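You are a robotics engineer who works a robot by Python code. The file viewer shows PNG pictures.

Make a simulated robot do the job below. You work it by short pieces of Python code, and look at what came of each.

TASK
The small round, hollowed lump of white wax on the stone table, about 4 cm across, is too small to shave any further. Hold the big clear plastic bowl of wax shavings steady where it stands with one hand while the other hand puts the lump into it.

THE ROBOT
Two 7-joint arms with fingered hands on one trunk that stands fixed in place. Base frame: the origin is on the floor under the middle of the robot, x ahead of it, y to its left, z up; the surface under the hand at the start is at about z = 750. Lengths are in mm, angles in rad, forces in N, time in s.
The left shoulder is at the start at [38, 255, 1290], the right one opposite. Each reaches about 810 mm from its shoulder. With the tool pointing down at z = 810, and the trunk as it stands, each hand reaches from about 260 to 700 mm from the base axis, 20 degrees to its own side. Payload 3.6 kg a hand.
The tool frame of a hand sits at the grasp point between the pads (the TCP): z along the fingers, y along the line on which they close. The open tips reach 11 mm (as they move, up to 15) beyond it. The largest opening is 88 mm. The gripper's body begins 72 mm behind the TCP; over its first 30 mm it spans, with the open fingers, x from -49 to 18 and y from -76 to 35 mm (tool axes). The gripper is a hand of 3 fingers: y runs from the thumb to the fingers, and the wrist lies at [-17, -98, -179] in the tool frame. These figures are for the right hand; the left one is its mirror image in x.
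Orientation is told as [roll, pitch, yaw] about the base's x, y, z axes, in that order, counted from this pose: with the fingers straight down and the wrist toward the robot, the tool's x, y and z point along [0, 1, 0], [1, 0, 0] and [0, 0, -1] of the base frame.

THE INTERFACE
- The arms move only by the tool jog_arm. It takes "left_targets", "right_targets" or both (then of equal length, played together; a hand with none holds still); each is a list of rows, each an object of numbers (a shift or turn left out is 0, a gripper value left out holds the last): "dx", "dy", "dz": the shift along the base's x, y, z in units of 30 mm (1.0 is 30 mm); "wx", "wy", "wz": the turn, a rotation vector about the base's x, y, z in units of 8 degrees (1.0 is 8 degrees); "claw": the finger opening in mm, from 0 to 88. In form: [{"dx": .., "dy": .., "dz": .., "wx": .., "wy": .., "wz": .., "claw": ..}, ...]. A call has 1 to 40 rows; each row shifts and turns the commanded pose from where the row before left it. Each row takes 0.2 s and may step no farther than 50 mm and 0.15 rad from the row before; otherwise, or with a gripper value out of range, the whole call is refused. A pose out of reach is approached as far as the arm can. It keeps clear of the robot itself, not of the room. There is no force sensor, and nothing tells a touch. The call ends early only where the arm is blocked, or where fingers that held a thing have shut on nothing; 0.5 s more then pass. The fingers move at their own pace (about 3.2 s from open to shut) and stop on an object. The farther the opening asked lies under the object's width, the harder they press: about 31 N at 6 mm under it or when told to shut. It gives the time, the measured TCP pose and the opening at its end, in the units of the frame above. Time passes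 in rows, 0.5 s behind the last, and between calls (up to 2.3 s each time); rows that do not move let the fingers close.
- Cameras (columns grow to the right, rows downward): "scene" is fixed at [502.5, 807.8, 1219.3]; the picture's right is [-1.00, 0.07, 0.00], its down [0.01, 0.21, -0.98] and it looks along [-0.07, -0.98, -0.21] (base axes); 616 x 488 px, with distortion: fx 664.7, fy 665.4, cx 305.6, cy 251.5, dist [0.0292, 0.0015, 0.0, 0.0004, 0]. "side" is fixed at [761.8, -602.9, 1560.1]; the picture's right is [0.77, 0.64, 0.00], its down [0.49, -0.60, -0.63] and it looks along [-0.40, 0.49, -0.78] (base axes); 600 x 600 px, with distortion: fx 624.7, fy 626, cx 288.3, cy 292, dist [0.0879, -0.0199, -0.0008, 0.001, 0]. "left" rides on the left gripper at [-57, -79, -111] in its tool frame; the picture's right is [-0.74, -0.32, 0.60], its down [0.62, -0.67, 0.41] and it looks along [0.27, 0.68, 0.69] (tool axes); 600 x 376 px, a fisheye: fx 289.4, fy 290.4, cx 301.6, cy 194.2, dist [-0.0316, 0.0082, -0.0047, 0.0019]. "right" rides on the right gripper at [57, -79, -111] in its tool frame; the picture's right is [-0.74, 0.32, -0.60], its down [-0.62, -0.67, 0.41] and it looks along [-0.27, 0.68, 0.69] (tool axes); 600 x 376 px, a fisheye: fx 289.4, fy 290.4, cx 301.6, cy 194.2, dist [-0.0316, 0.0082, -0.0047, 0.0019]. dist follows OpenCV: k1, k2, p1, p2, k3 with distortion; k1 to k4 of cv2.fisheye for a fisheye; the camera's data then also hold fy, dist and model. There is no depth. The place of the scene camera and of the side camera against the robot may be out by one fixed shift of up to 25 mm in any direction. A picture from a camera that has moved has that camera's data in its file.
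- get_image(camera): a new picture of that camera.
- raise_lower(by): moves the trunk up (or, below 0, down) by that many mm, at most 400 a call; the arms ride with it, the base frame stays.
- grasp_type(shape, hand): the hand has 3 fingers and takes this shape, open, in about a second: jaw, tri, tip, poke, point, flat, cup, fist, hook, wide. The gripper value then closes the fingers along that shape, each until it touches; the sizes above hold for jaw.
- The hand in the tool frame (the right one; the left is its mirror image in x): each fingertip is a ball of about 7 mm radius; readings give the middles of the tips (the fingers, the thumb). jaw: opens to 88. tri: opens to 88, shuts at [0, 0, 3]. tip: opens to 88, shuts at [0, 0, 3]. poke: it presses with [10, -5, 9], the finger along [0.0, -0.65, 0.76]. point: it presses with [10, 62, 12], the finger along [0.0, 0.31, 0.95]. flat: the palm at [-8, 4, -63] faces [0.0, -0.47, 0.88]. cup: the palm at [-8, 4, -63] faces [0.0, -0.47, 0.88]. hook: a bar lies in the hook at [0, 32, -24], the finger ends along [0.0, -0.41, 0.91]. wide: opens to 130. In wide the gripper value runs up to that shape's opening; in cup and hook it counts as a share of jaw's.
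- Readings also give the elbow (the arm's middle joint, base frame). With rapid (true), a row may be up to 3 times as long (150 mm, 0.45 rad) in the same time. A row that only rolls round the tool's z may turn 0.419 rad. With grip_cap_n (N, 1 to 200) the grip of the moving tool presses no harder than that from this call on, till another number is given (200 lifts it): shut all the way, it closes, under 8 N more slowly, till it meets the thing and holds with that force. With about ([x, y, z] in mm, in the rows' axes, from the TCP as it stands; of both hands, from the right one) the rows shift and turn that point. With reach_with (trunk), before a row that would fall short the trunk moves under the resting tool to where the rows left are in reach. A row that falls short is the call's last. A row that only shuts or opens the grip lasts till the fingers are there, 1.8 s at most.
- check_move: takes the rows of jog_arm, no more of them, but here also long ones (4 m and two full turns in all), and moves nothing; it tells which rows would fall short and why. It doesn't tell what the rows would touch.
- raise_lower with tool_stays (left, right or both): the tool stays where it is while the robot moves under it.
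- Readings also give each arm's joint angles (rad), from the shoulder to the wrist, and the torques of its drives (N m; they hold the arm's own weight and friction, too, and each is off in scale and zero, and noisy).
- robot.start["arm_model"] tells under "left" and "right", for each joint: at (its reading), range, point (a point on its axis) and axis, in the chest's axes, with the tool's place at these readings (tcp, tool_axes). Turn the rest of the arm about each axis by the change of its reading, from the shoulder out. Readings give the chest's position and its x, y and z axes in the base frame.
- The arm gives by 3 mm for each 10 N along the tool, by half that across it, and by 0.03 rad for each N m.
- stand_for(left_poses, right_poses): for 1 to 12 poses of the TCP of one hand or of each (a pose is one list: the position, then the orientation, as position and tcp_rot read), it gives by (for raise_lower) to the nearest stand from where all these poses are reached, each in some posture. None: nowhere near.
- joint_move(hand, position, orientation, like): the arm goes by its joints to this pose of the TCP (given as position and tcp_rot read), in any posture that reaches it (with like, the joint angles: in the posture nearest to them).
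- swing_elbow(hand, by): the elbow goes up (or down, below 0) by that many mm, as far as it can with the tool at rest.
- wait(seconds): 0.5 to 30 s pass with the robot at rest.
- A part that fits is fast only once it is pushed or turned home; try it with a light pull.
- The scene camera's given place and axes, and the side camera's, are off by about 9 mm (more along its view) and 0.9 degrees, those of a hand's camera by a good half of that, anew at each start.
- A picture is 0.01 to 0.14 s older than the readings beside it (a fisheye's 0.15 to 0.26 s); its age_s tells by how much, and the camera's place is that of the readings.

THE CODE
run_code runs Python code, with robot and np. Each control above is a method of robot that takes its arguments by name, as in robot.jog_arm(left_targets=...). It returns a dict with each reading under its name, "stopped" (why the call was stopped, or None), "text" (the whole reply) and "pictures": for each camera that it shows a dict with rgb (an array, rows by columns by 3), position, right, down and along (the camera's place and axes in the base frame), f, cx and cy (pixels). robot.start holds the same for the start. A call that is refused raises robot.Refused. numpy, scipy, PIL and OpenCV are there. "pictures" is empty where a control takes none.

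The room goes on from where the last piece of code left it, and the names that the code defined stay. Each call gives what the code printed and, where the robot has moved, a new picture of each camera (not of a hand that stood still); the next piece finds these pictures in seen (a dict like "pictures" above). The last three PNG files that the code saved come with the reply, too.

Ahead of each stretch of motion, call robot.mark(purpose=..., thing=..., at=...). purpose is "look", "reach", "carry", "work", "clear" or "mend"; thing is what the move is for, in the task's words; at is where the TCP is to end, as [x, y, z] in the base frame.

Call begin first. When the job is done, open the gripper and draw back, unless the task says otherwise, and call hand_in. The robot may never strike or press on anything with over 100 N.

Request:
begin()

```text
The code runs in /workdir/runs/start0.
time: 0.0
left_position: [476.5, -22.8, 1195.2]
left_tcp_rot: [0.003, 0.003, -0.001]
left_opening: 87.8
left_shape: jaw
left_fingertips: [[-10.7, 51.8, 3.7], [10.4, 51.4, 3.2], [-0.5, -50.9, 0.9]]
left_joint angles: [1.489, 0.106, -1.155, 1.731, 0.808, -1.906, 1.321]
left_joint torques: [13.96, -0.79, 5.4, 1.82, -0.55, 0.18, 0.11]
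left_elbow: [351.6, 261.9, 1260.4]
right_position: [336.0, -346.9, 1008.0]
right_tcp_rot: [-0.002, 0.0, 0.003]
right_opening: 87.7
right_shape: jaw
right_fingertips: [[10.1, 51.5, 2.3], [-10.2, 51.0, 2.9], [0.1, -50.7, 0.8]]
right_joint angles: [-0.332, 0.93, 0.209, 2.494, 0.641, -1.365, 0.613]
right_joint torques: [2.7, 7.68, 3.24, 3.76, -0.32, 0.38, 0.05]
right_elbow: [-1.7, -508.6, 1111.6]
trunk travel left (down, up): [-432.0, 325.0]
chest position: [21.0, -1.4, 1289.9]
chest axes: [[0.9988, 0.0003, -0.0499], [-0.0002, 1.0, 0.0011], [0.0499, -0.0011, 0.9988]]
at 0 s; pictures: scene, right, left, side
```

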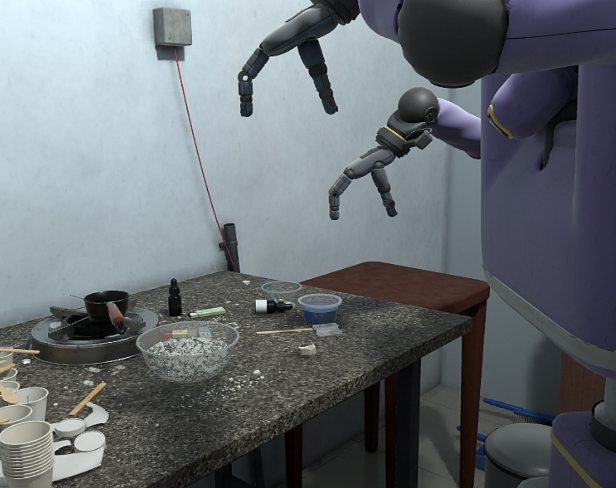

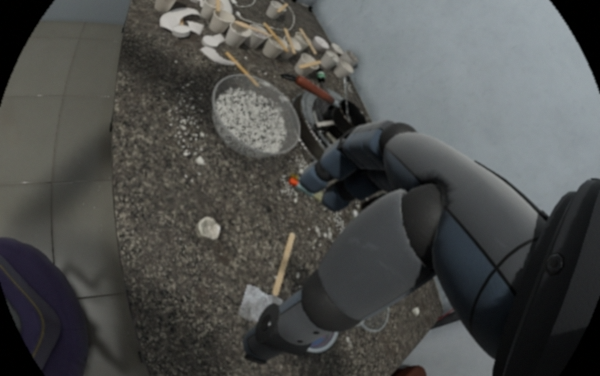

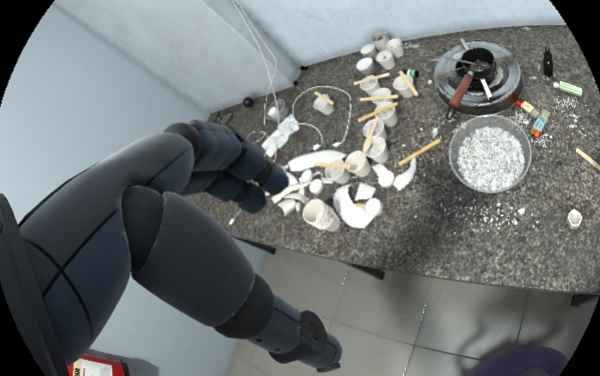

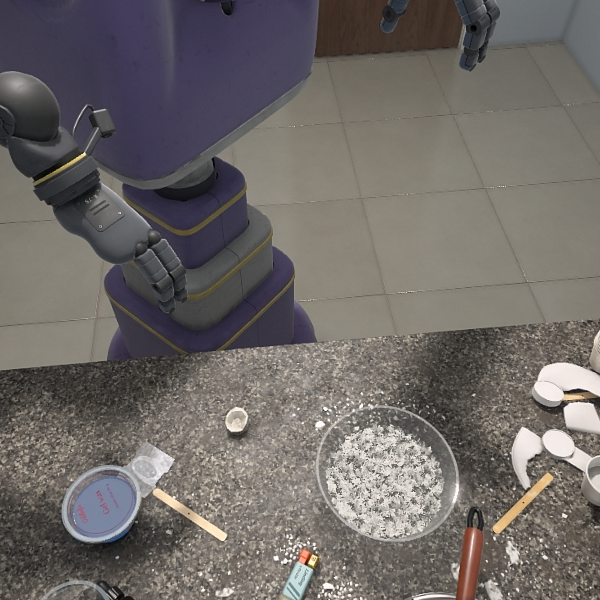

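```python
import cv2, json
from PIL import Image
S=robot.start
print(S.keys())
P0=S['pictures']
for k,v in P0.items():
    print(k,{a:(b if a!='rgb' else b.shape) for a,b in v.items()})
print(S['arm_model'])
def crop(p,x0,y0,x1,y1,s,name):
    im=Image.fromarray(np.asarray(p['rgb']).astype(np.uint8)).crop((x0,y0,x1,y1)).resize(((x1-x0)*s,(y1-y0)*s),Image.BICUBIC)
    im.save(name)
crop(P0['side'],200,380,500,600,4,'a.png')
crop(P0['scene'],110,270,360,420,5,'b.png')
crop(P0['right'],160,50,340,260,5,'c.png')
```

```text
dict_keys(['stopped', 'text', 'time', 'left_position', 'left_tcp_rot', 'left_opening', 'left_shape', 'left_fingertips', 'left_joint angles', 'left_joint torques', 'left_elbow', 'right_position', 'right_tcp_rot', 'right_opening', 'right_shape', 'right_fingertips', 'right_joint angles', 'right_joint torques', 'right_elbow', 'trunk travel left (down, up)', 'chest position', 'chest axes', 'pictures', 'arm_model'])
scene {'position': array([ 502.5,  807.8, 1219.3]), 'right': array([-0.9977,  0.0672,  0.    ]), 'down': array([ 0.0139,  0.2068, -0.9783]), 'along': array([-0.0657, -0.9761, -0.2073]), 'f': 664.7, 'cx': 305.6, 'cy': 251.5, 'fy': 665.4, 'dist': array([0.0292, 0.0015, 0.    , 0.0004, 0.    ]), 'model': 'radial', 'age_s': 0.098, 'rgb': (488, 616, 3)}
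right {'position': array([ 257.8, -290.8, 1118.6]), 'right': array([ 0.3195, -0.7354,  0.5975]), 'down': array([-0.6655, -0.623 , -0.411 ]), 'along': array([ 0.6746, -0.2663, -0.6885]), 'f': 289.4, 'cx': 301.6, 'cy': 194.2, 'fy': 290.4, 'dist': array([-0.0316,  0.0082, -0.0047,  0.0019]), 'model': 'fisheye', 'age_s': 0.215, 'rgb': (376, 600, 3)}
left {'position': array([ 397.8,  -78.3, 1306.4]), 'right': array([-0.3178, -0.7348, -0.5993]), 'down': array([-0.666 ,  0.6229, -0.4104]), 'along': array([ 0.6748,  0.2687, -0.6873]), 'f': 289.4, 'cx': 301.6, 'cy': 194.2, 'fy': 290.4, 'dist': array([-0.0316,  0.0082, -0.0047,  0.0019]), 'model': 'fisheye', 'age_s': 0.233, 'rgb': (376, 600, 3)}
side {'position': array([ 761.8, -602.9, 1560.1]), 'right': array([0.7706, 0.6373, 0.    ]), 'down': array([ 0.4941, -0.5975, -0.6315]), 'along': array([-0.4024,  0.4867, -0.7754]), 'f': 624.7, 'cx': 288.3, 'cy': 292.0, 'fy': 626.0, 'dist': array([ 0.0879, -0.0199, -0.0008,  0.001 ,  0.    ]), 'model': 'radial', 'age_s': 0.102, 'rgb': (600, 600, 3)}
{'left': {'at': [1.48842, 0.10577, -1.15576, 1.73206, 0.80739, -1.90642, 1.32156], 'range': [[-1.15192, 2.96706], [-0.40143, 2.56563], [-2.56563, 2.56563], [0.03491, 2.51327], [-2.86234, 2.86234], [-2.00713, 2.00713], [-3.00197, 3.00197]], 'point': [[17.0, 188.0, 0.5], [17.0, 256.1, 0.4], [109.8, 265.9, -7.0], [330.0, 262.4, -12.9], [356.2, 176.9, 23.8], [349.8, -2.2, 102.7], [385.1, -2.2, 60.6]], 'axis': [[-0.0001, -1.0, 0.0011], [0.0799, 0.0011, 0.9968], [-0.9912, -0.1054, 0.0796], [-0.0307, -0.402, -0.9151], [0.0323, 0.9147, -0.4029], [-0.743, -0.2477, -0.6218], [-0.6419, 0.0005, 0.7668]], 'slides': [False, False, False, False, False, False, False], 'tcp': [456.7, -19.1, -70.9], 'tool_axes': [[-0.0006, 1.0, -0.0011], [0.9987, 0.0006, 0.0511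], [0.0511, -0.0011, -0.9987]]}, 'right': {'at': [-0.33109, 0.92956, 0.21014, 2.49495, 0.64054, -1.3652, 0.61331], 'range': [[-1.15192, 2.96706], [-0.40143, 2.56563], [-2.56563, 2.56563], [0.03491, 2.51327], [-2.86234, 2.86234], [-2.00713, 2.00713], [-3.00197, 3.00197]], 'point': [[17.0, -185.1, 0.9], [17.0, -253.2, 1.0], [-1.1, -328.2, -51.9], [-14.7, -507.0, -179.9], [73.3, -472.0, -160.7], [219.1, -361.4, -90.9], [254.3, -361.4, -133.1]], 'axis': [[-0.0001, -1.0, 0.0011], [-0.9465, 0.0004, 0.3228], [-0.1932, -0.802, -0.5652], [0.0556, -0.5841, 0.8098], [0.7444, 0.5648, 0.3563], [0.4423, -0.8167, 0.3706], [0.6417, -0.0005, -0.7669]], 'slides': [False, False, False, False, False, False, False], 'tcp': [325.9, -344.8, -264.7], 'tool_axes': [[-0.0011, 1.0, -0.0015], [0.9987, 0.0012, 0.051], [0.051, -0.0015, -0.9987]]}}
at 0 s; pictures: a.png, b.png, c.png
```

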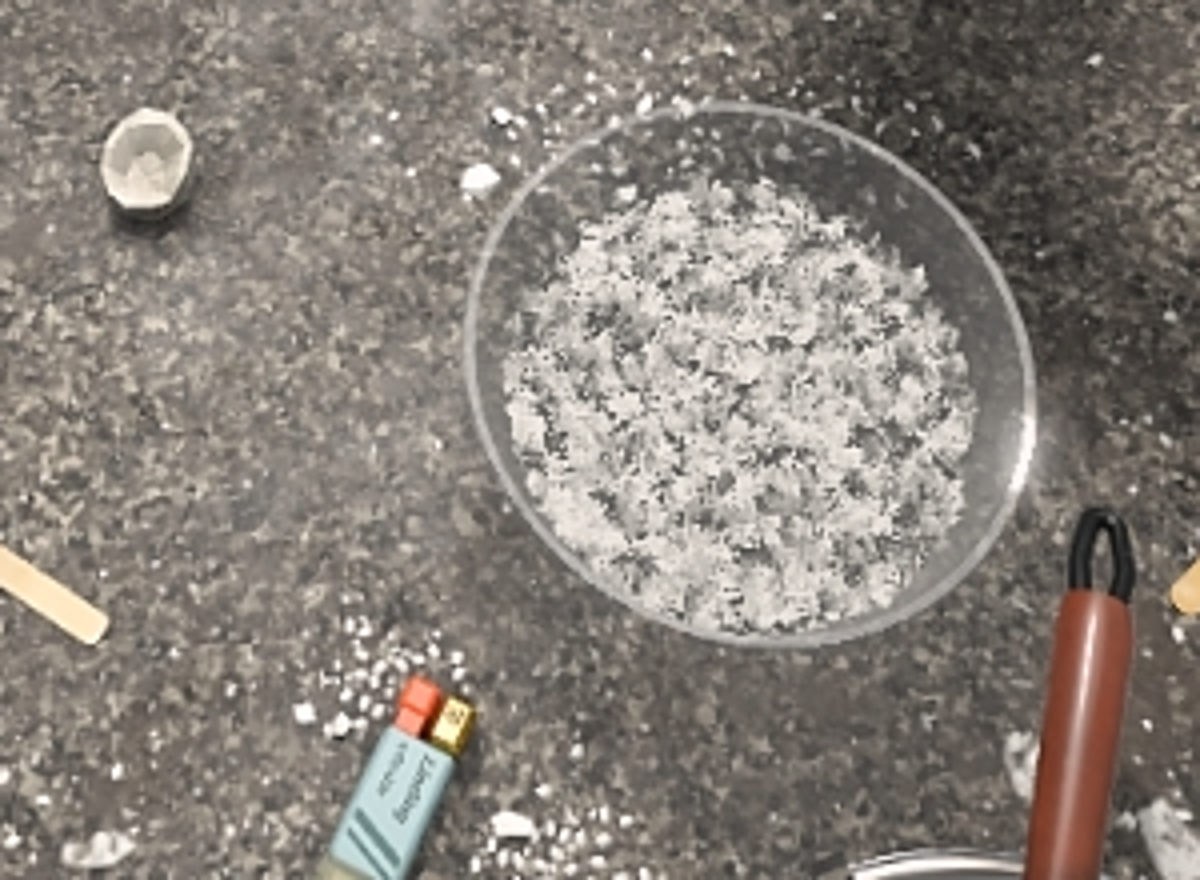

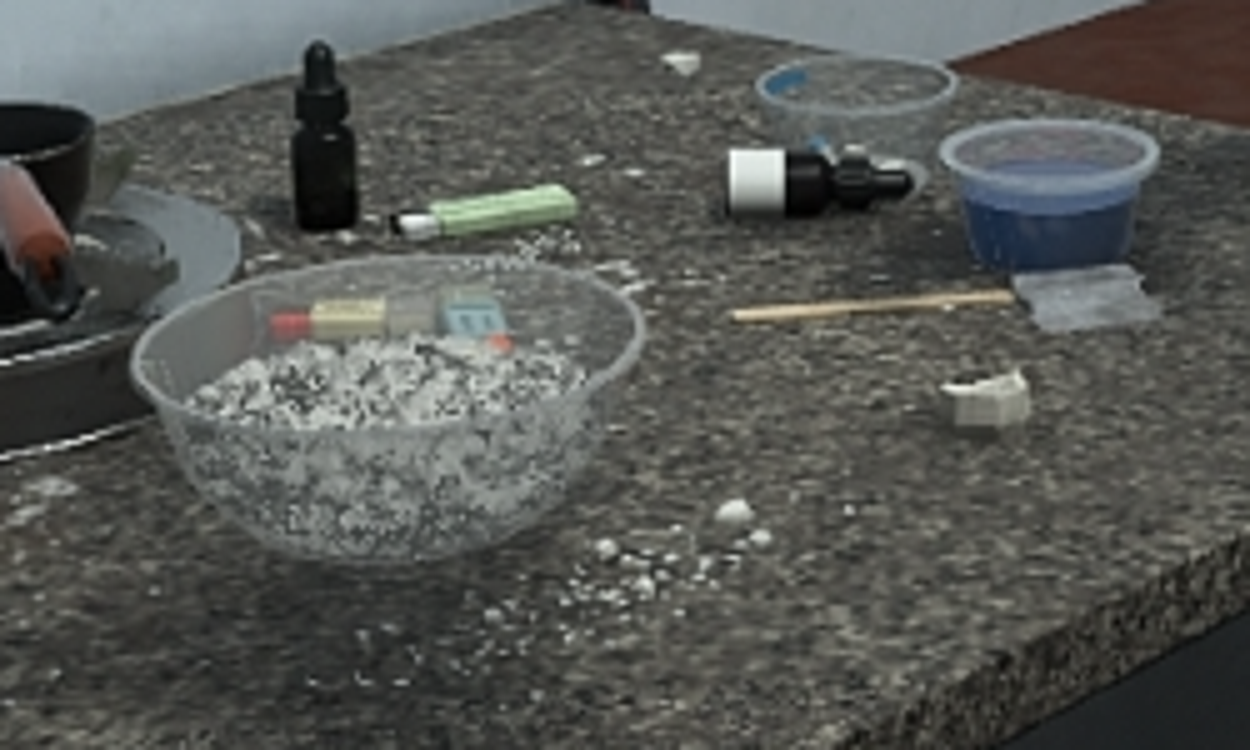

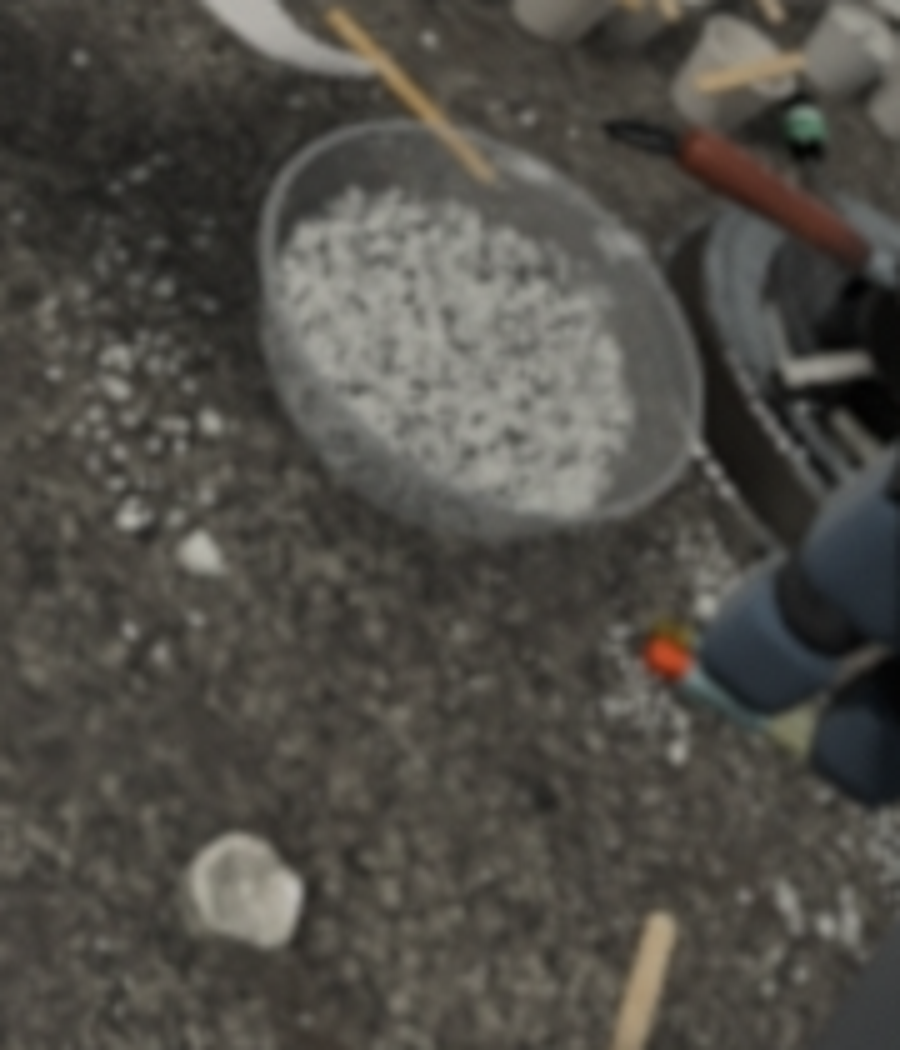

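```python
from scipy.spatial.transform import Rotation as Rot
from scipy.optimize import least_squares
def camR(p): return np.array([p['right'],p['down'],p['along']])
def KK(p): return np.array([[p['f'],0,p['cx']],[0,p.get('fy',p['f']),p['cy']],[0,0,1.]])
def proj(p,X):
    X=np.atleast_2d(np.array(X,float)); Xc=(X-p['position'])@camR(p).T
    if p['model']=='fisheye':
        r=np.hypot(Xc[:,0],Xc[:,1]); th=np.arctan2(r,Xc[:,2]); k=p['dist']
        td=th*(1+k[0]*th**2+k[1]*th**4+k[2]*th**6+k[3]*th**8)
        s=td/np.maximum(r,1e-9)
        return np.c_[p['f']*Xc[:,0]*s+p['cx'],p['fy']*Xc[:,1]*s+p['cy']]
    u,_=cv2.projectPoints(Xc.reshape(-1,1,3),np.zeros(3),np.zeros(3),KK(p),np.array(p['dist'],float))
    return u.reshape(-1,2)
def ray(p,uv):
    uv=np.array(uv,float).reshape(-1,1,2)
    if p['model']=='fisheye': n=cv2.fisheye.undistortPoints(uv,KK(p),np.array(p['dist'],float))
    else: n=cv2.undistortPoints(uv,KK(p),np.array(p['dist'],float))
    n=n.reshape(-1,2); d=np.c_[n,np.ones(len(n))]@camR(p)
    return d/np.linalg.norm(d,axis=1)[:,None]
def onz(p,uv,z):
    d=ray(p,uv); t=(z-p['position'][2])/d[:,2]; return p['position']+d*t[:,None]
def tri(obs):
    A=np.zeros((3,3));b=np.zeros(3)
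    for p,uv in obs:
        d=ray(p,uv)[0];M=np.eye(3)-np.outer(d,d);A+=M;b+=M@p['position']
    X=np.linalg.solve(A,b)
    return X,[np.round(proj(p,X)[0]-uv,1) for p,uv in obs]
np.set_printoptions(precision=2,suppress=True,linewidth=160)
crop(P0['left'],420,80,600,240,6,'a.png')
crop(P0['scene'],200,0,460,240,4,'b.png')
crop(P0['side'],0,0,600,600,2,'c.png')
print(tri([(P0['side'],(236.5,419.5)),(P0['scene'],(307,347)),(P0['right'],(209,227.5)),(P0['left'],(574,218))]))
```

```text
(array([ 435.24, -324.82,  787.27]), [array([ -2. , -11.1]), array([-6.4,  8.6]), array([ 2.1, -2.6]), array([ 6.1, -3.7])])
at 0 s; pictures: a.png, b.png, c.png
```

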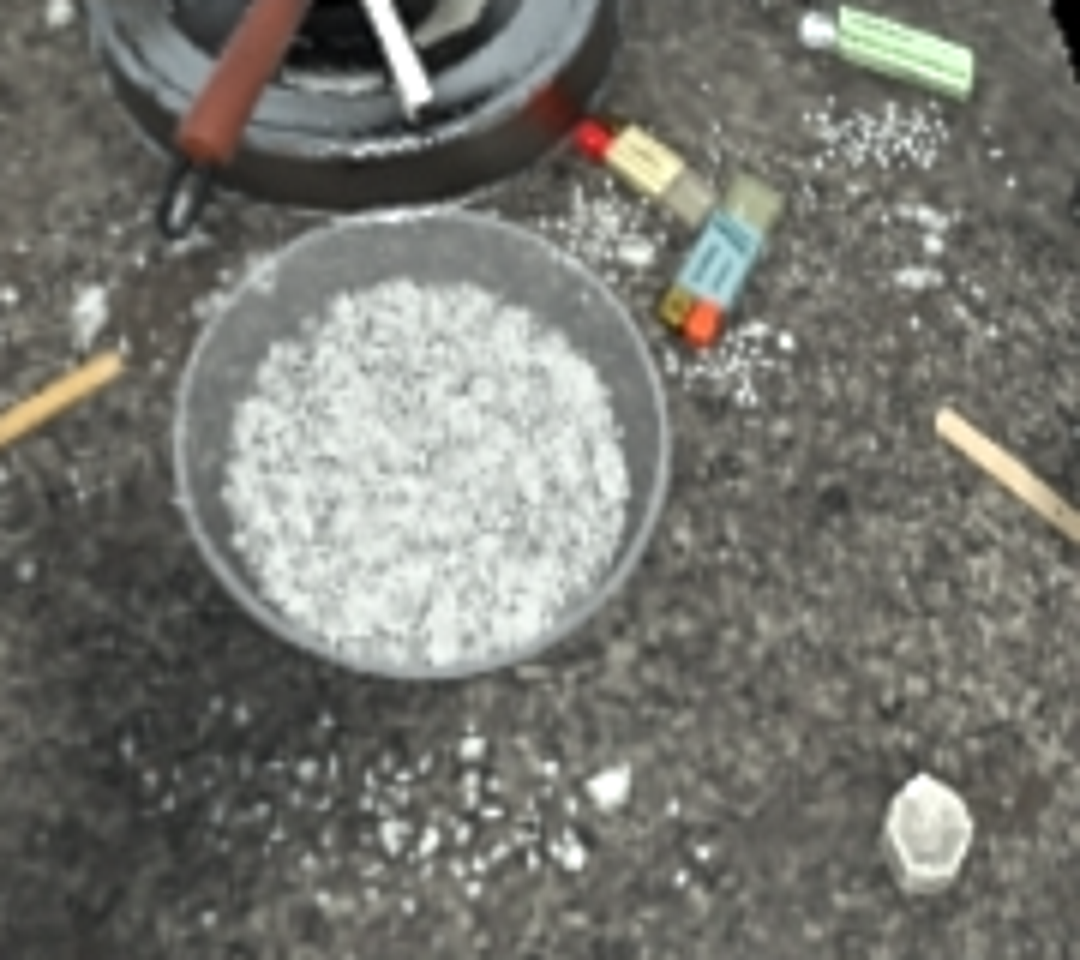

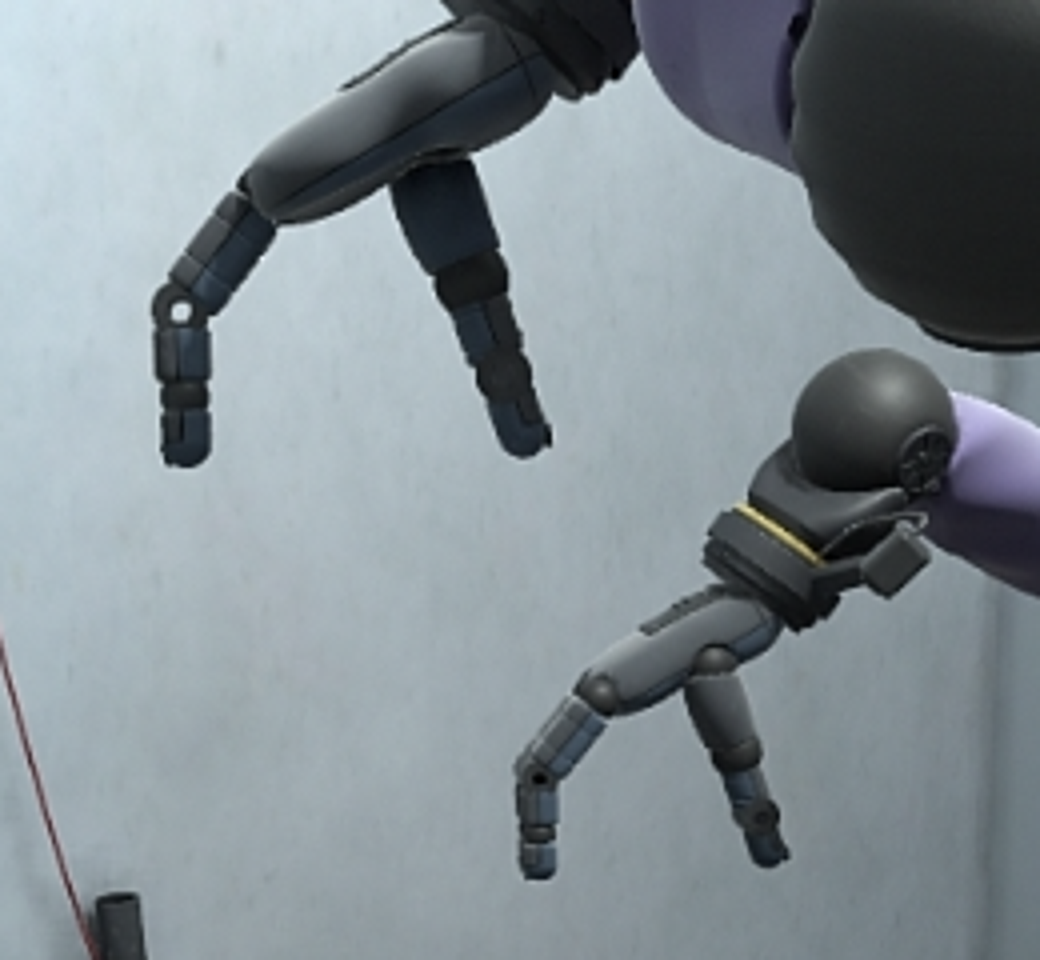

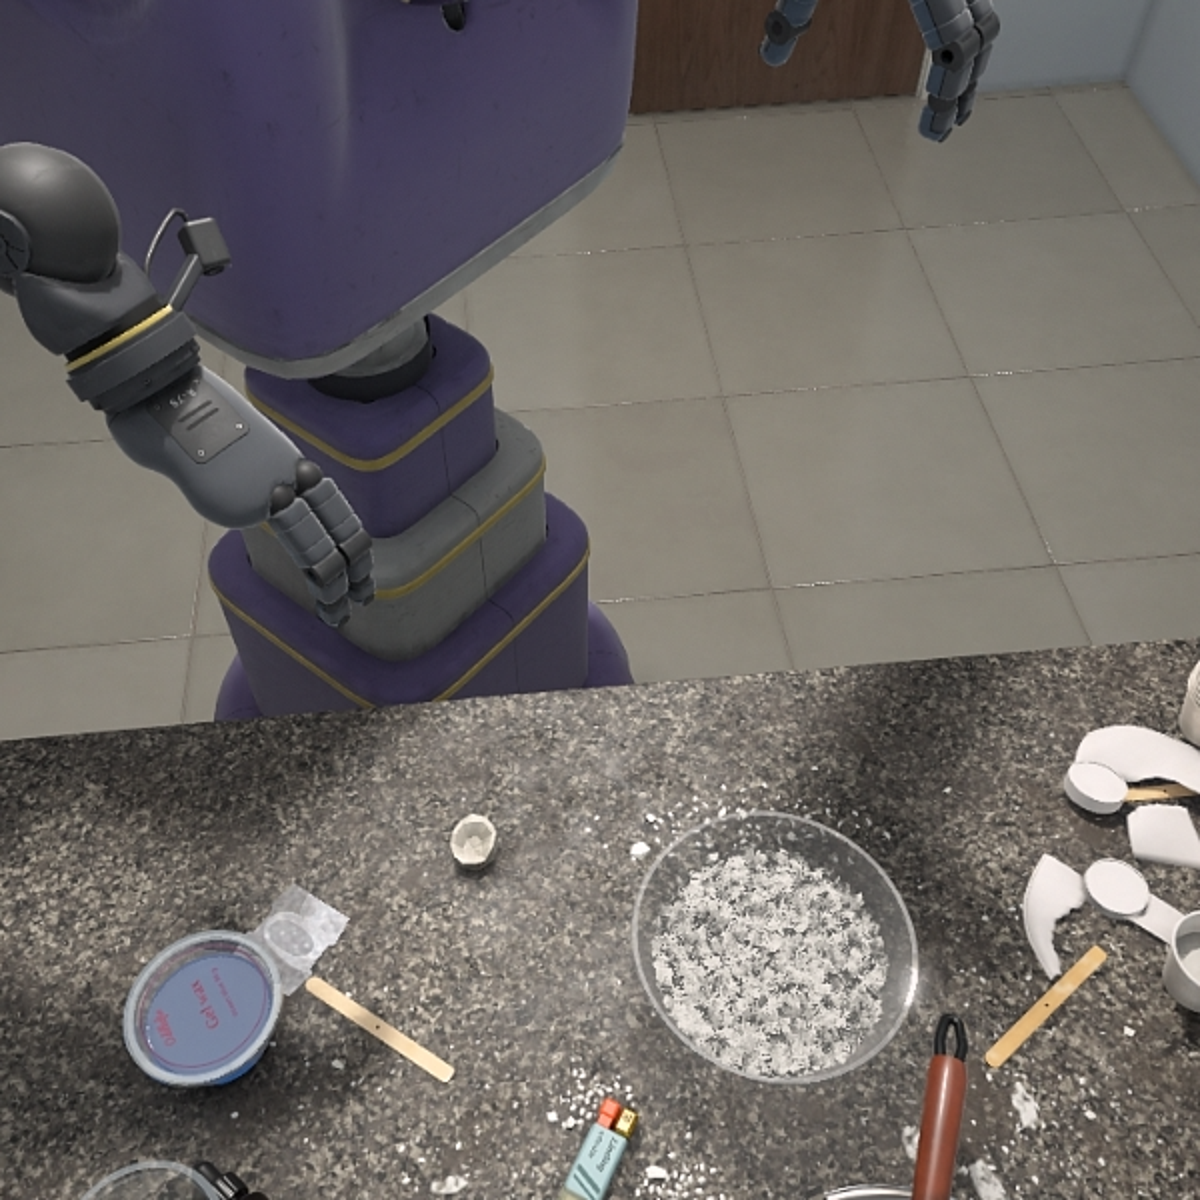

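```python
R0=np.array([[0,1,0],[1,0,0],[0,0,-1.]]).T
def toolR(rpy): return Rot.from_euler('xyz',rpy).as_matrix()@R0
def tips(S,h): return np.array(S[h+'_position'])+np.array(S[h+'_fingertips'])@toolR(S[h+'_tcp_rot']).T
for h in ['left','right']:
    T=tips(S,h);print(h,T)
    for c in ['scene','side',h]: print(c,proj(P0[c],T).tolist())
crop(P0['left'],200,0,600,376,3,'a.png')
crop(P0['right'],100,0,500,376,3,'b.png')
crop(P0['scene'],0,260,400,488,3,'c.png')
```

```text
left [[ 528.28  -33.54 1191.31]
 [ 527.9   -12.44 1191.88]
 [ 425.6   -23.25 1194.45]]
scene [[239.28957276340608, 133.457585457405], [239.0683241789733, 133.57353249956157], [322.5224486829728, 130.98427875203242]]
side [[465.3232067255173, 76.07136314469412], [475.51051702666905, 66.3894623559961], [388.38724598735706, 36.269808324801204]]
left [[292.92171509797953, 175.13421801569245], [268.59973395501333, 196.3593677016062], [343.49082712328783, 339.93425783065595]]
right [[ 387.47 -336.65 1005.68]
 [ 387.03 -356.95 1005.12]
 [ 285.3  -346.95 1007.2 ]]
scene [[327.1299673648926, 234.82782636059983], [326.2506117752982, 233.06062590828247], [383.64431832120033, 232.22249342344688]]
side [[183.60637666633838, 297.35295793710816], [170.29205659732776, 308.41041892634337], [116.16275400293605, 258.80934255233046]]
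right [[314.09589971891677, 175.7123075363542], [336.43037331233825, 197.12197558423878], [262.78295138172143, 341.8462085400547]]
at 0 s; pictures: a.png, b.png, c.png
```

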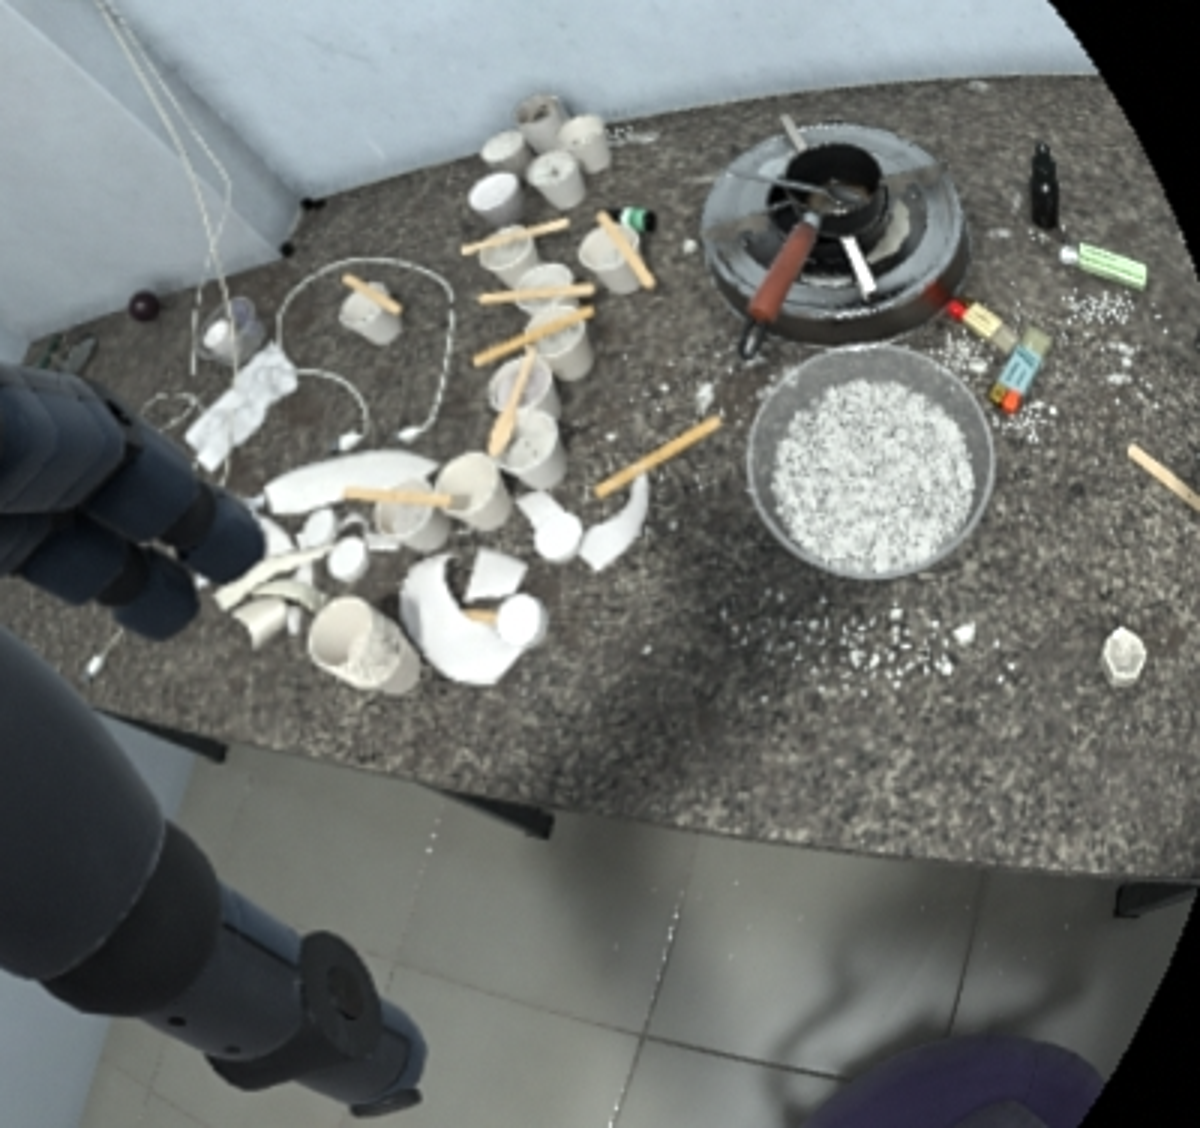

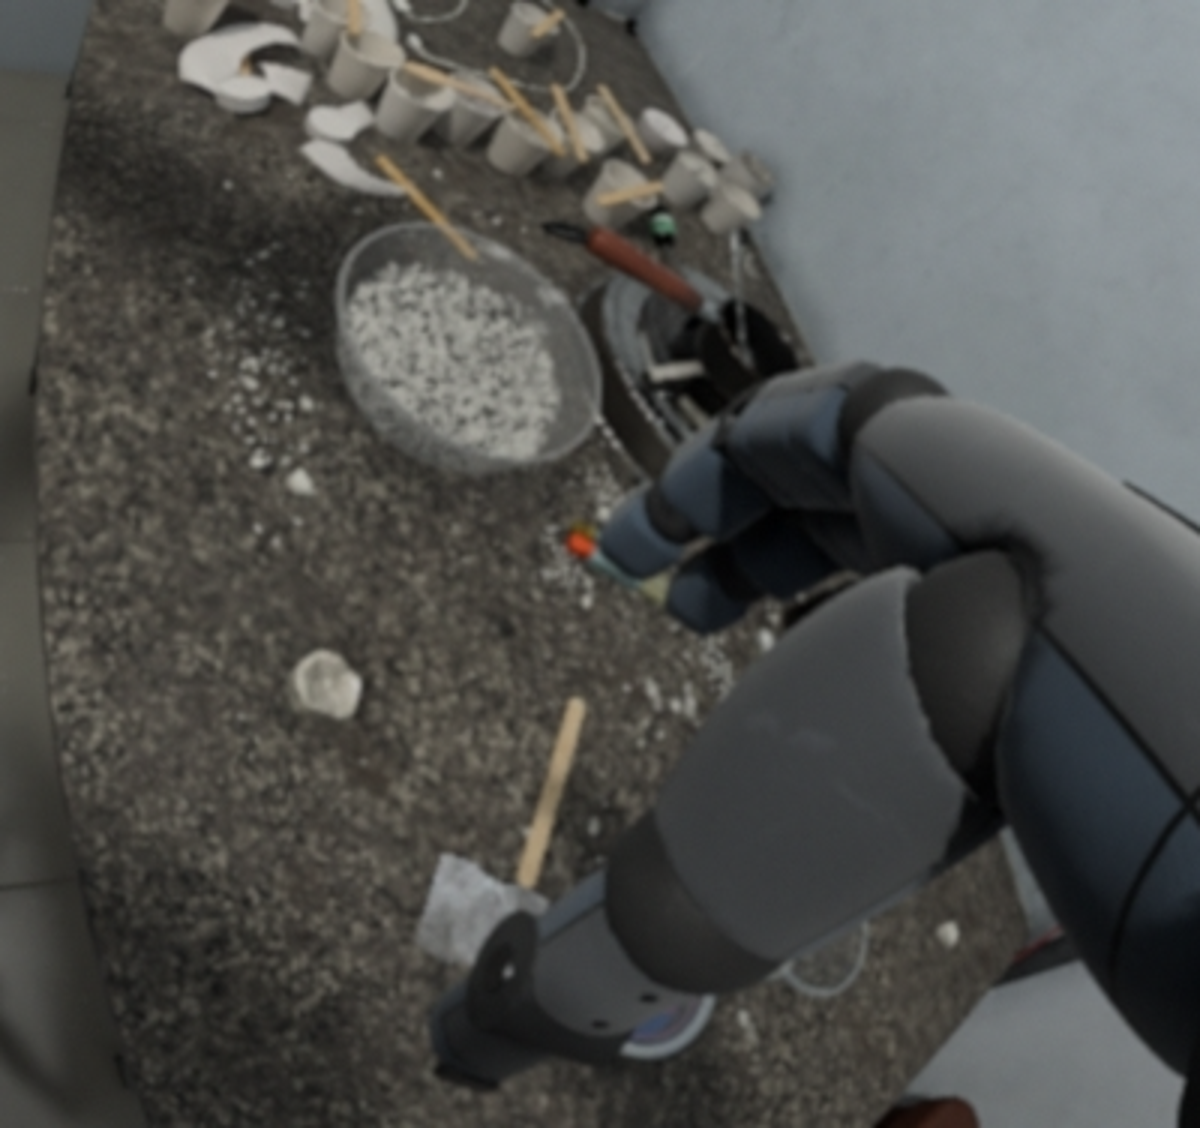

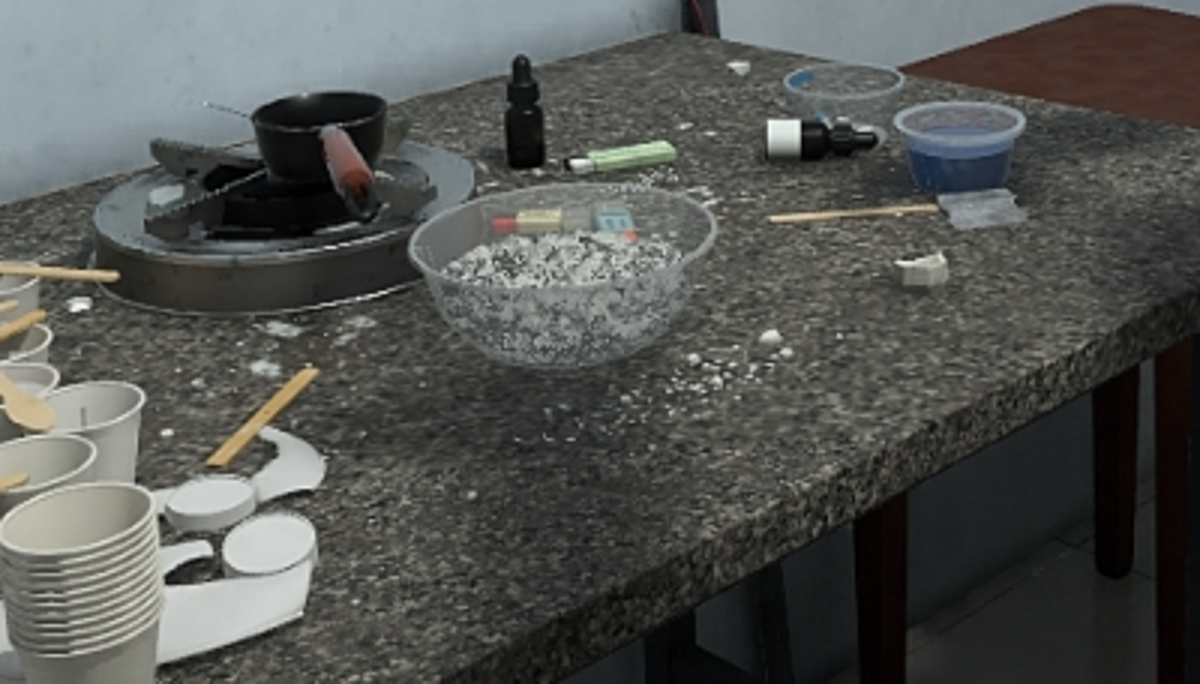

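```python
def cp(X,Y,x0,y0,s): return (x0+(X+.5)/s-.5,y0+(Y+.5)/s-.5)
sa=lambda X,Y:cp(X,Y,200,380,4); s2=lambda X,Y:cp(X,Y,0,0,2)
cb=lambda X,Y:cp(X,Y,110,270,5); c3=lambda X,Y:cp(X,Y,0,260,3); c4=lambda X,Y:cp(X,Y,200,0,4)
rc=lambda X,Y:cp(X,Y,160,50,5); r3=lambda X,Y:cp(X,Y,100,0,3)
l6=lambda X,Y:cp(X,Y,420,80,6); l3=lambda X,Y:cp(X,Y,200,0,3)
# views: name -> (camera name, picture)
V={k+'0':(k,P0[k]) for k in P0}
F={
'lump':dict(side0=sa(147,158),scene0=cb(986,385),right0=rc(246,888),left0=l6(928,825)),
'bit':dict(side0=sa(480,179),scene0=cb(733,511),right0=rc(202,553),left0=l6(609,787)),
'orange':dict(side0=sa(419,703),scene0=cb(500,345),right0=rc(666,657),left0=l6(702,323)),
'st1a':dict(side0=sa(102,633),scene0=cb(733,316),right0=rc(661,914),left0=l6(940,416)),
'st1b':dict(side0=s2(309,984),scene0=cb(1014,297),right0=r3(526,886)),
'st2a':dict(side0=s2(991,1063),right0=rc(492,181),left0=l6(122,360),scene0=c3(312,370)),
'st2b':dict(side0=s2(1102,950),right0=rc(333,11),left0=l3(598,493),scene0=c3(215,464)),
'blob':dict(side0=sa(503,116),scene0=cb(761,538),right0=rc(133,515),left0=l6(570,853)),
'loop':dict(side0=sa(1102,512),right0=rc(608,128),left0=l6(172,236),scene0=cb(60,318)),
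'dot1':dict(side0=s2(947,790),right0=r3(228,185),left0=l3(647,650),scene0=c3(471,495)),
'dot2':dict(side0=s2(1129,1030),right0=r3(437,174),left0=l3(611,436),scene0=c3(167,432)),
'red':dict(left0=l6(592,138),scene0=cb(290,326)),
'farbit':dict(right0=r3(948,935),scene0=cb(682,63)),
'disc':dict(side0=s2(1096,783),left0=l3(520,619),scene0=c3(269,542)),
'disc2':dict(side0=s2(1117,886),left0=l3(558,536),scene0=c3(211,496)),
}
HT={'st1a':2,'st1b':2,'st2a':2,'st2b':2,'dot1':1,'dot2':1,'blob':3,'bit':4}
TL=tips(S,'left');TR=tips(S,'right')
K=[('scene0',(TL[0]+TL[1])/2,c4(186,442),1),('scene0',TL[2],c4(522,432),1),('scene0',(TR[0]+TR[1])/2,c4(537,860),1),('scene0',TR[2],c4(767,850),1),
('side0',TL[2],s2(775,52),1.5),('side0',TL[0],s2(936,125),1.5),('side0',TL[1],s2(957,110),1.5),('side0',TR[1],s2(335,612),1.5),('side0',TR[0],s2(360,592),1.5),
('left0',TL[0],l3(230,545),4),('left0',TL[1],l3(164,602),4),('left0',TL[2],l3(385,1060),5),
('right0',TR[0],r3(635,540),4),('right0',TR[1],r3(702,598),4),('right0',TR[2],r3(480,1030),5)]
cams=['scene','side','left','right']
def corr(p,c):
    q=dict(p);R=camR(p)
    q['position']=np.array(p['position'])+c[:3]@R
    Rn=Rot.from_rotvec(c[3:]).as_matrix()@R
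    q['right'],q['down'],q['along']=Rn
    return q
def bundle(verbose=True):
    names=list(F)
    X0=[tri([(V[v][1],uv) for v,uv in F[n].items()])[0] for n in names]
    def res(x,show=False):
        C={c:x[6*i:6*i+6] for i,c in enumerate(cams)};zt=x[24];sh=x[25:28];X=x[28:].reshape(-1,3)
        Q={v:corr(p,C[c]) for v,(c,p) in V.items()}
        r=[]
        for n,Xn in zip(names,X):
            e={v:proj(Q[v],Xn)[0]-uv for v,uv in F[n].items()}
            for v in e: r+=list(e[v]/0.7)
            if n in HT: r.append((Xn[2]-zt-HT[n])/1.5)
            if show: print(n,Xn,{v:np.round(e[v],1).tolist() for v in e})
        for v,Xk,uv,s in K:
            e=proj(Q[v],Xk)[0]-uv; r+=list(e/s)
            if show: print(v,e)
        for c in cams:
            if c in('scene','side'):
                r+=list((C[c][:3]-camR(P0[c])@sh)/np.array([5,5,8]))+list(C[c][3:]/0.01)
            else: r+=list(C[c][:3]/np.array([3.5,3.5,5]))+list(C[c][3:]/0.007)
        r+=list(sh/12)
        return np.array(r)
    s=least_squares(res,np.r_[np.zeros(24),750,0,0,0,np.ravel(X0)],x_scale='jac',loss='soft_l1',f_scale=2)
    res(s.x,verbose)
    C={c:s.x[6*i:6*i+6] for i,c in enumerate(cams)}
    sd=np.sqrt(np.diag(np.linalg.inv(s.jac.T@s.jac)))
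    for c in cams: print(c,C[c][:3],np.degrees(C[c][3:]))
    print('table',s.x[24],sd[24],'shift',s.x[25:28],'sd first',sd[28:31],'cost',s.cost)
    return C,s.x[24],dict(zip(names,s.x[28:].reshape(-1,3)))
C,zt,X=bundle()
```

```text
lump [ 440.06 -326.68  768.49] {'side0': [0.1, -0.3], 'scene0': [-0.3, 0.2], 'right0': [0.2, 0.1], 'left0': [0.2, 0.1]}
bit [ 529.58 -255.46  754.34] {'side0': [0.0, 0.1], 'scene0': [0.5, -0.3], 'right0': [-0.0, -0.5], 'left0': [0.1, -0.2]}
orange [ 620.23 -404.91  760.92] {'side0': [0.2, -0.1], 'scene0': [0.2, 0.3], 'right0': [0.3, 0.0], 'left0': [0.1, -0.2]}
st1a [ 531.79 -448.2   754.41] {'side0': [0.5, -0.0], 'scene0': [0.4, 0.1], 'right0': [0.4, 0.7], 'left0': [-0.4, 0.0]}
st1b [ 420.59 -463.88  753.66] {'side0': [-0.5, -0.1], 'scene0': [-0.5, -0.1], 'right0': [-0.3, -0.3]}
st2a [ 780.35 -233.28  753.69] {'side0': [-0.4, 0.1], 'right0': [-0.1, -0.1], 'left0': [-0.7, -0.0], 'scene0': [-0.2, -0.1]}
st2b [ 801.66 -122.68  753.96] {'side0': [-0.2, -0.1], 'right0': [0.0, 0.3], 'left0': [-0.2, -0.1], 'scene0': [-0.3, -0.0]}
blob [ 521.53 -231.05  754.86] {'side0': [0.3, 0.1], 'scene0': [-0.4, -0.3], 'right0': [-0.6, 0.2], 'left0': [0.5, -0.0]}
loop [ 750.16 -259.05  830.05] {'side0': [0.4, 0.3], 'right0': [-0.2, 0.0], 'left0': [0.0, 0.5], 'scene0': [0.6, -0.4]}
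dot1 [670.05 -79.53 753.17] {'side0': [0.1, 0.1], 'right0': [0.0, -0.2], 'left0': [0.2, 0.0], 'scene0': [0.1, 0.1]}
dot2 [ 835.61 -160.87  753.75] {'side0': [-0.1, 0.2], 'right0': [0.2, -0.1], 'left0': [-0.1, 0.3], 'scene0': [0.1, 0.2]}
red [ 705.38 -440.86  759.38] {'left0': [0.2, 0.2], 'scene0': [-0.2, -0.1]}
farbit [ 562.1  -819.25  757.12] {'right0': [0.1, -0.0], 'scene0': [0.0, 0.1]}
disc [747.73 -18.03 766.38] {'side0': [0.2, 0.0], 'left0': [0.2, 0.1], 'scene0': [0.1, -0.0]}
disc2 [790.46 -77.86 759.33] {'side0': [-0.2, -0.2], 'left0': [0.1, -0.3], 'scene0': [-0.2, 0.1]}
scene0 [-0.11  0.36]
scene0 [-0.11 -0.57]
scene0 [0.28 0.28]
scene0 [0.06 0.52]
side0 [ 0.34 -0.75]
side0 [-0.61  1.73]
side0 [-0.81 -0.58]
side0 [-0.75  0.28]
side0 [ 0.37 -1.09]
left0 [ 3.25 -2.21]
left0 [1.   0.12]
left0 [-2.43 -3.37]
right0 [ 0.56 -2.24]
right0 [ 0.25 -0.6 ]
right0 [ 1.44 -2.71]
scene [-4.   15.37  4.52] [ 0.86  0.46 -0.56]
side [ 1.09  8.76 17.99] [-0.37  0.02 -0.53]
left [ 6.99 -3.79  3.11] [ 0.37 -0.35  0.11]
right [ 1.14 -1.68 -3.17] [ 0.26 -0.03  0.01]
table 751.8691603321929 2.035739186155367 shift [  1.66   0.99 -14.81] sd first [1.3  1.39 1.98] cost 18.380653217136366
at 0 s; pictures: none, as the robot has not moved
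```

```python
Q={k:corr(P0[k],C[k]) for k in P0}
rim={'side':[sa(*p) for p in [(469,340),(482,260),(520,195),(580,145),(650,116),(730,105),(810,122),(880,157),(950,222),(1000,300),(1028,380),(1030,430),(1015,495),(980,555),(920,607),(860,632),(790,643),(720,636),(640,606),(570,555),(515,488),(480,410)]],
'scene':[cb(*p) for p in [(135,365),(160,325),(220,293),(300,268),(400,258),(500,262),(580,280),(630,305),(642,330),(620,365),(560,398),(480,420),(380,432),(280,431),(200,417),(155,395)]],
'left':[l6(*p) for p in [(180,440),(197,360),(245,285),(320,232),(420,210),(520,230),(600,290),(650,370),(666,450),(645,540),(590,610),(520,655),(430,675),(340,660),(260,610),(200,525)]],
'right':[rc(*p) for p in [(266,250),(280,185),(330,140),(400,124),(470,140),(560,190),(630,250),(680,320),(698,400),(680,465),(630,508)]]}
def circ(c,r,n=720):
    a=np.linspace(0,2*np.pi,n);return np.c_[c[0]+r*np.cos(a),c[1]+r*np.sin(a),np.full(n,c[2])]
def rres(x):
    r=[]
    for k,pts in rim.items():
        u=proj(Q[k],circ(x[:3],x[3],3000))
        for p in pts: r.append(np.min(np.linalg.norm(u-p,axis=1)))
    return np.array(r)
s=least_squares(rres,[630,-290,820,95],diff_step=1e-4);print(s.x,np.sqrt(np.mean(s.fun**2)))
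B=s.x.copy()
def over(p,box,s,curves,name):
    x0,y0,x1,y1=box
    im=np.array(Image.fromarray(np.asarray(p['rgb']).astype(np.uint8)).crop(box).resize(((x1-x0)*s,(y1-y0)*s),Image.BICUBIC))
    for Xs,col in curves:
        for u in proj(p,Xs):
            cv2.circle(im,(int(round((u[0]-x0+.5)*s-.5)),int(round((u[1]-y0+.5)*s-.5))),2,col,-1)
    Image.fromarray(im).save(name)
cur=[(circ(B[:3],B[3],70),(255,0,0)),(circ([B[0],B[1],795],80,70),(0,255,0)),(circ([B[0],B[1],zt],45,50),(0,100,255)),(circ([440,-326.7,769],17,30),(255,0,0)),(circ([440,-326.7,zt],17,30),(0,100,255))]
over(Q['side'],(200,380,500,600),4,cur,'a.png')
over(Q['scene'],(120,300,330,400),6,cur,'b.png')
over(Q['left'],(420,80,600,240),6,cur,'c.png')
print(onz(Q['side'],[sa(*p) for p in [(140,109),(172,115),(192,145),(187,175),(168,203),(128,208),(104,182),(102,155),(118,125)]],769))
print('edge',onz(Q['side'],[(0,370),(300,343),(599,319)],zt))
```

```text
[ 644.18 -275.71  811.47   84.18] 0.6047983238978392
[[ 426.02 -314.81  769.  ]
 [ 436.22 -309.58  769.  ]
 [ 449.26 -313.83  769.  ]
 [ 455.45 -323.34  769.  ]
 [ 457.36 -335.11  769.  ]
 [ 448.09 -344.93  769.  ]
 [ 435.24 -342.97  769.  ]
 [ 427.79 -335.99  769.  ]
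 [ 424.28 -324.15  769.  ]]
edge [[ 109.15 -477.59  751.87]
 [ 422.52 -164.35  751.87]
 [ 751.96  161.84  751.87]]
at 0 s; pictures: a.png, b.png, c.png
```

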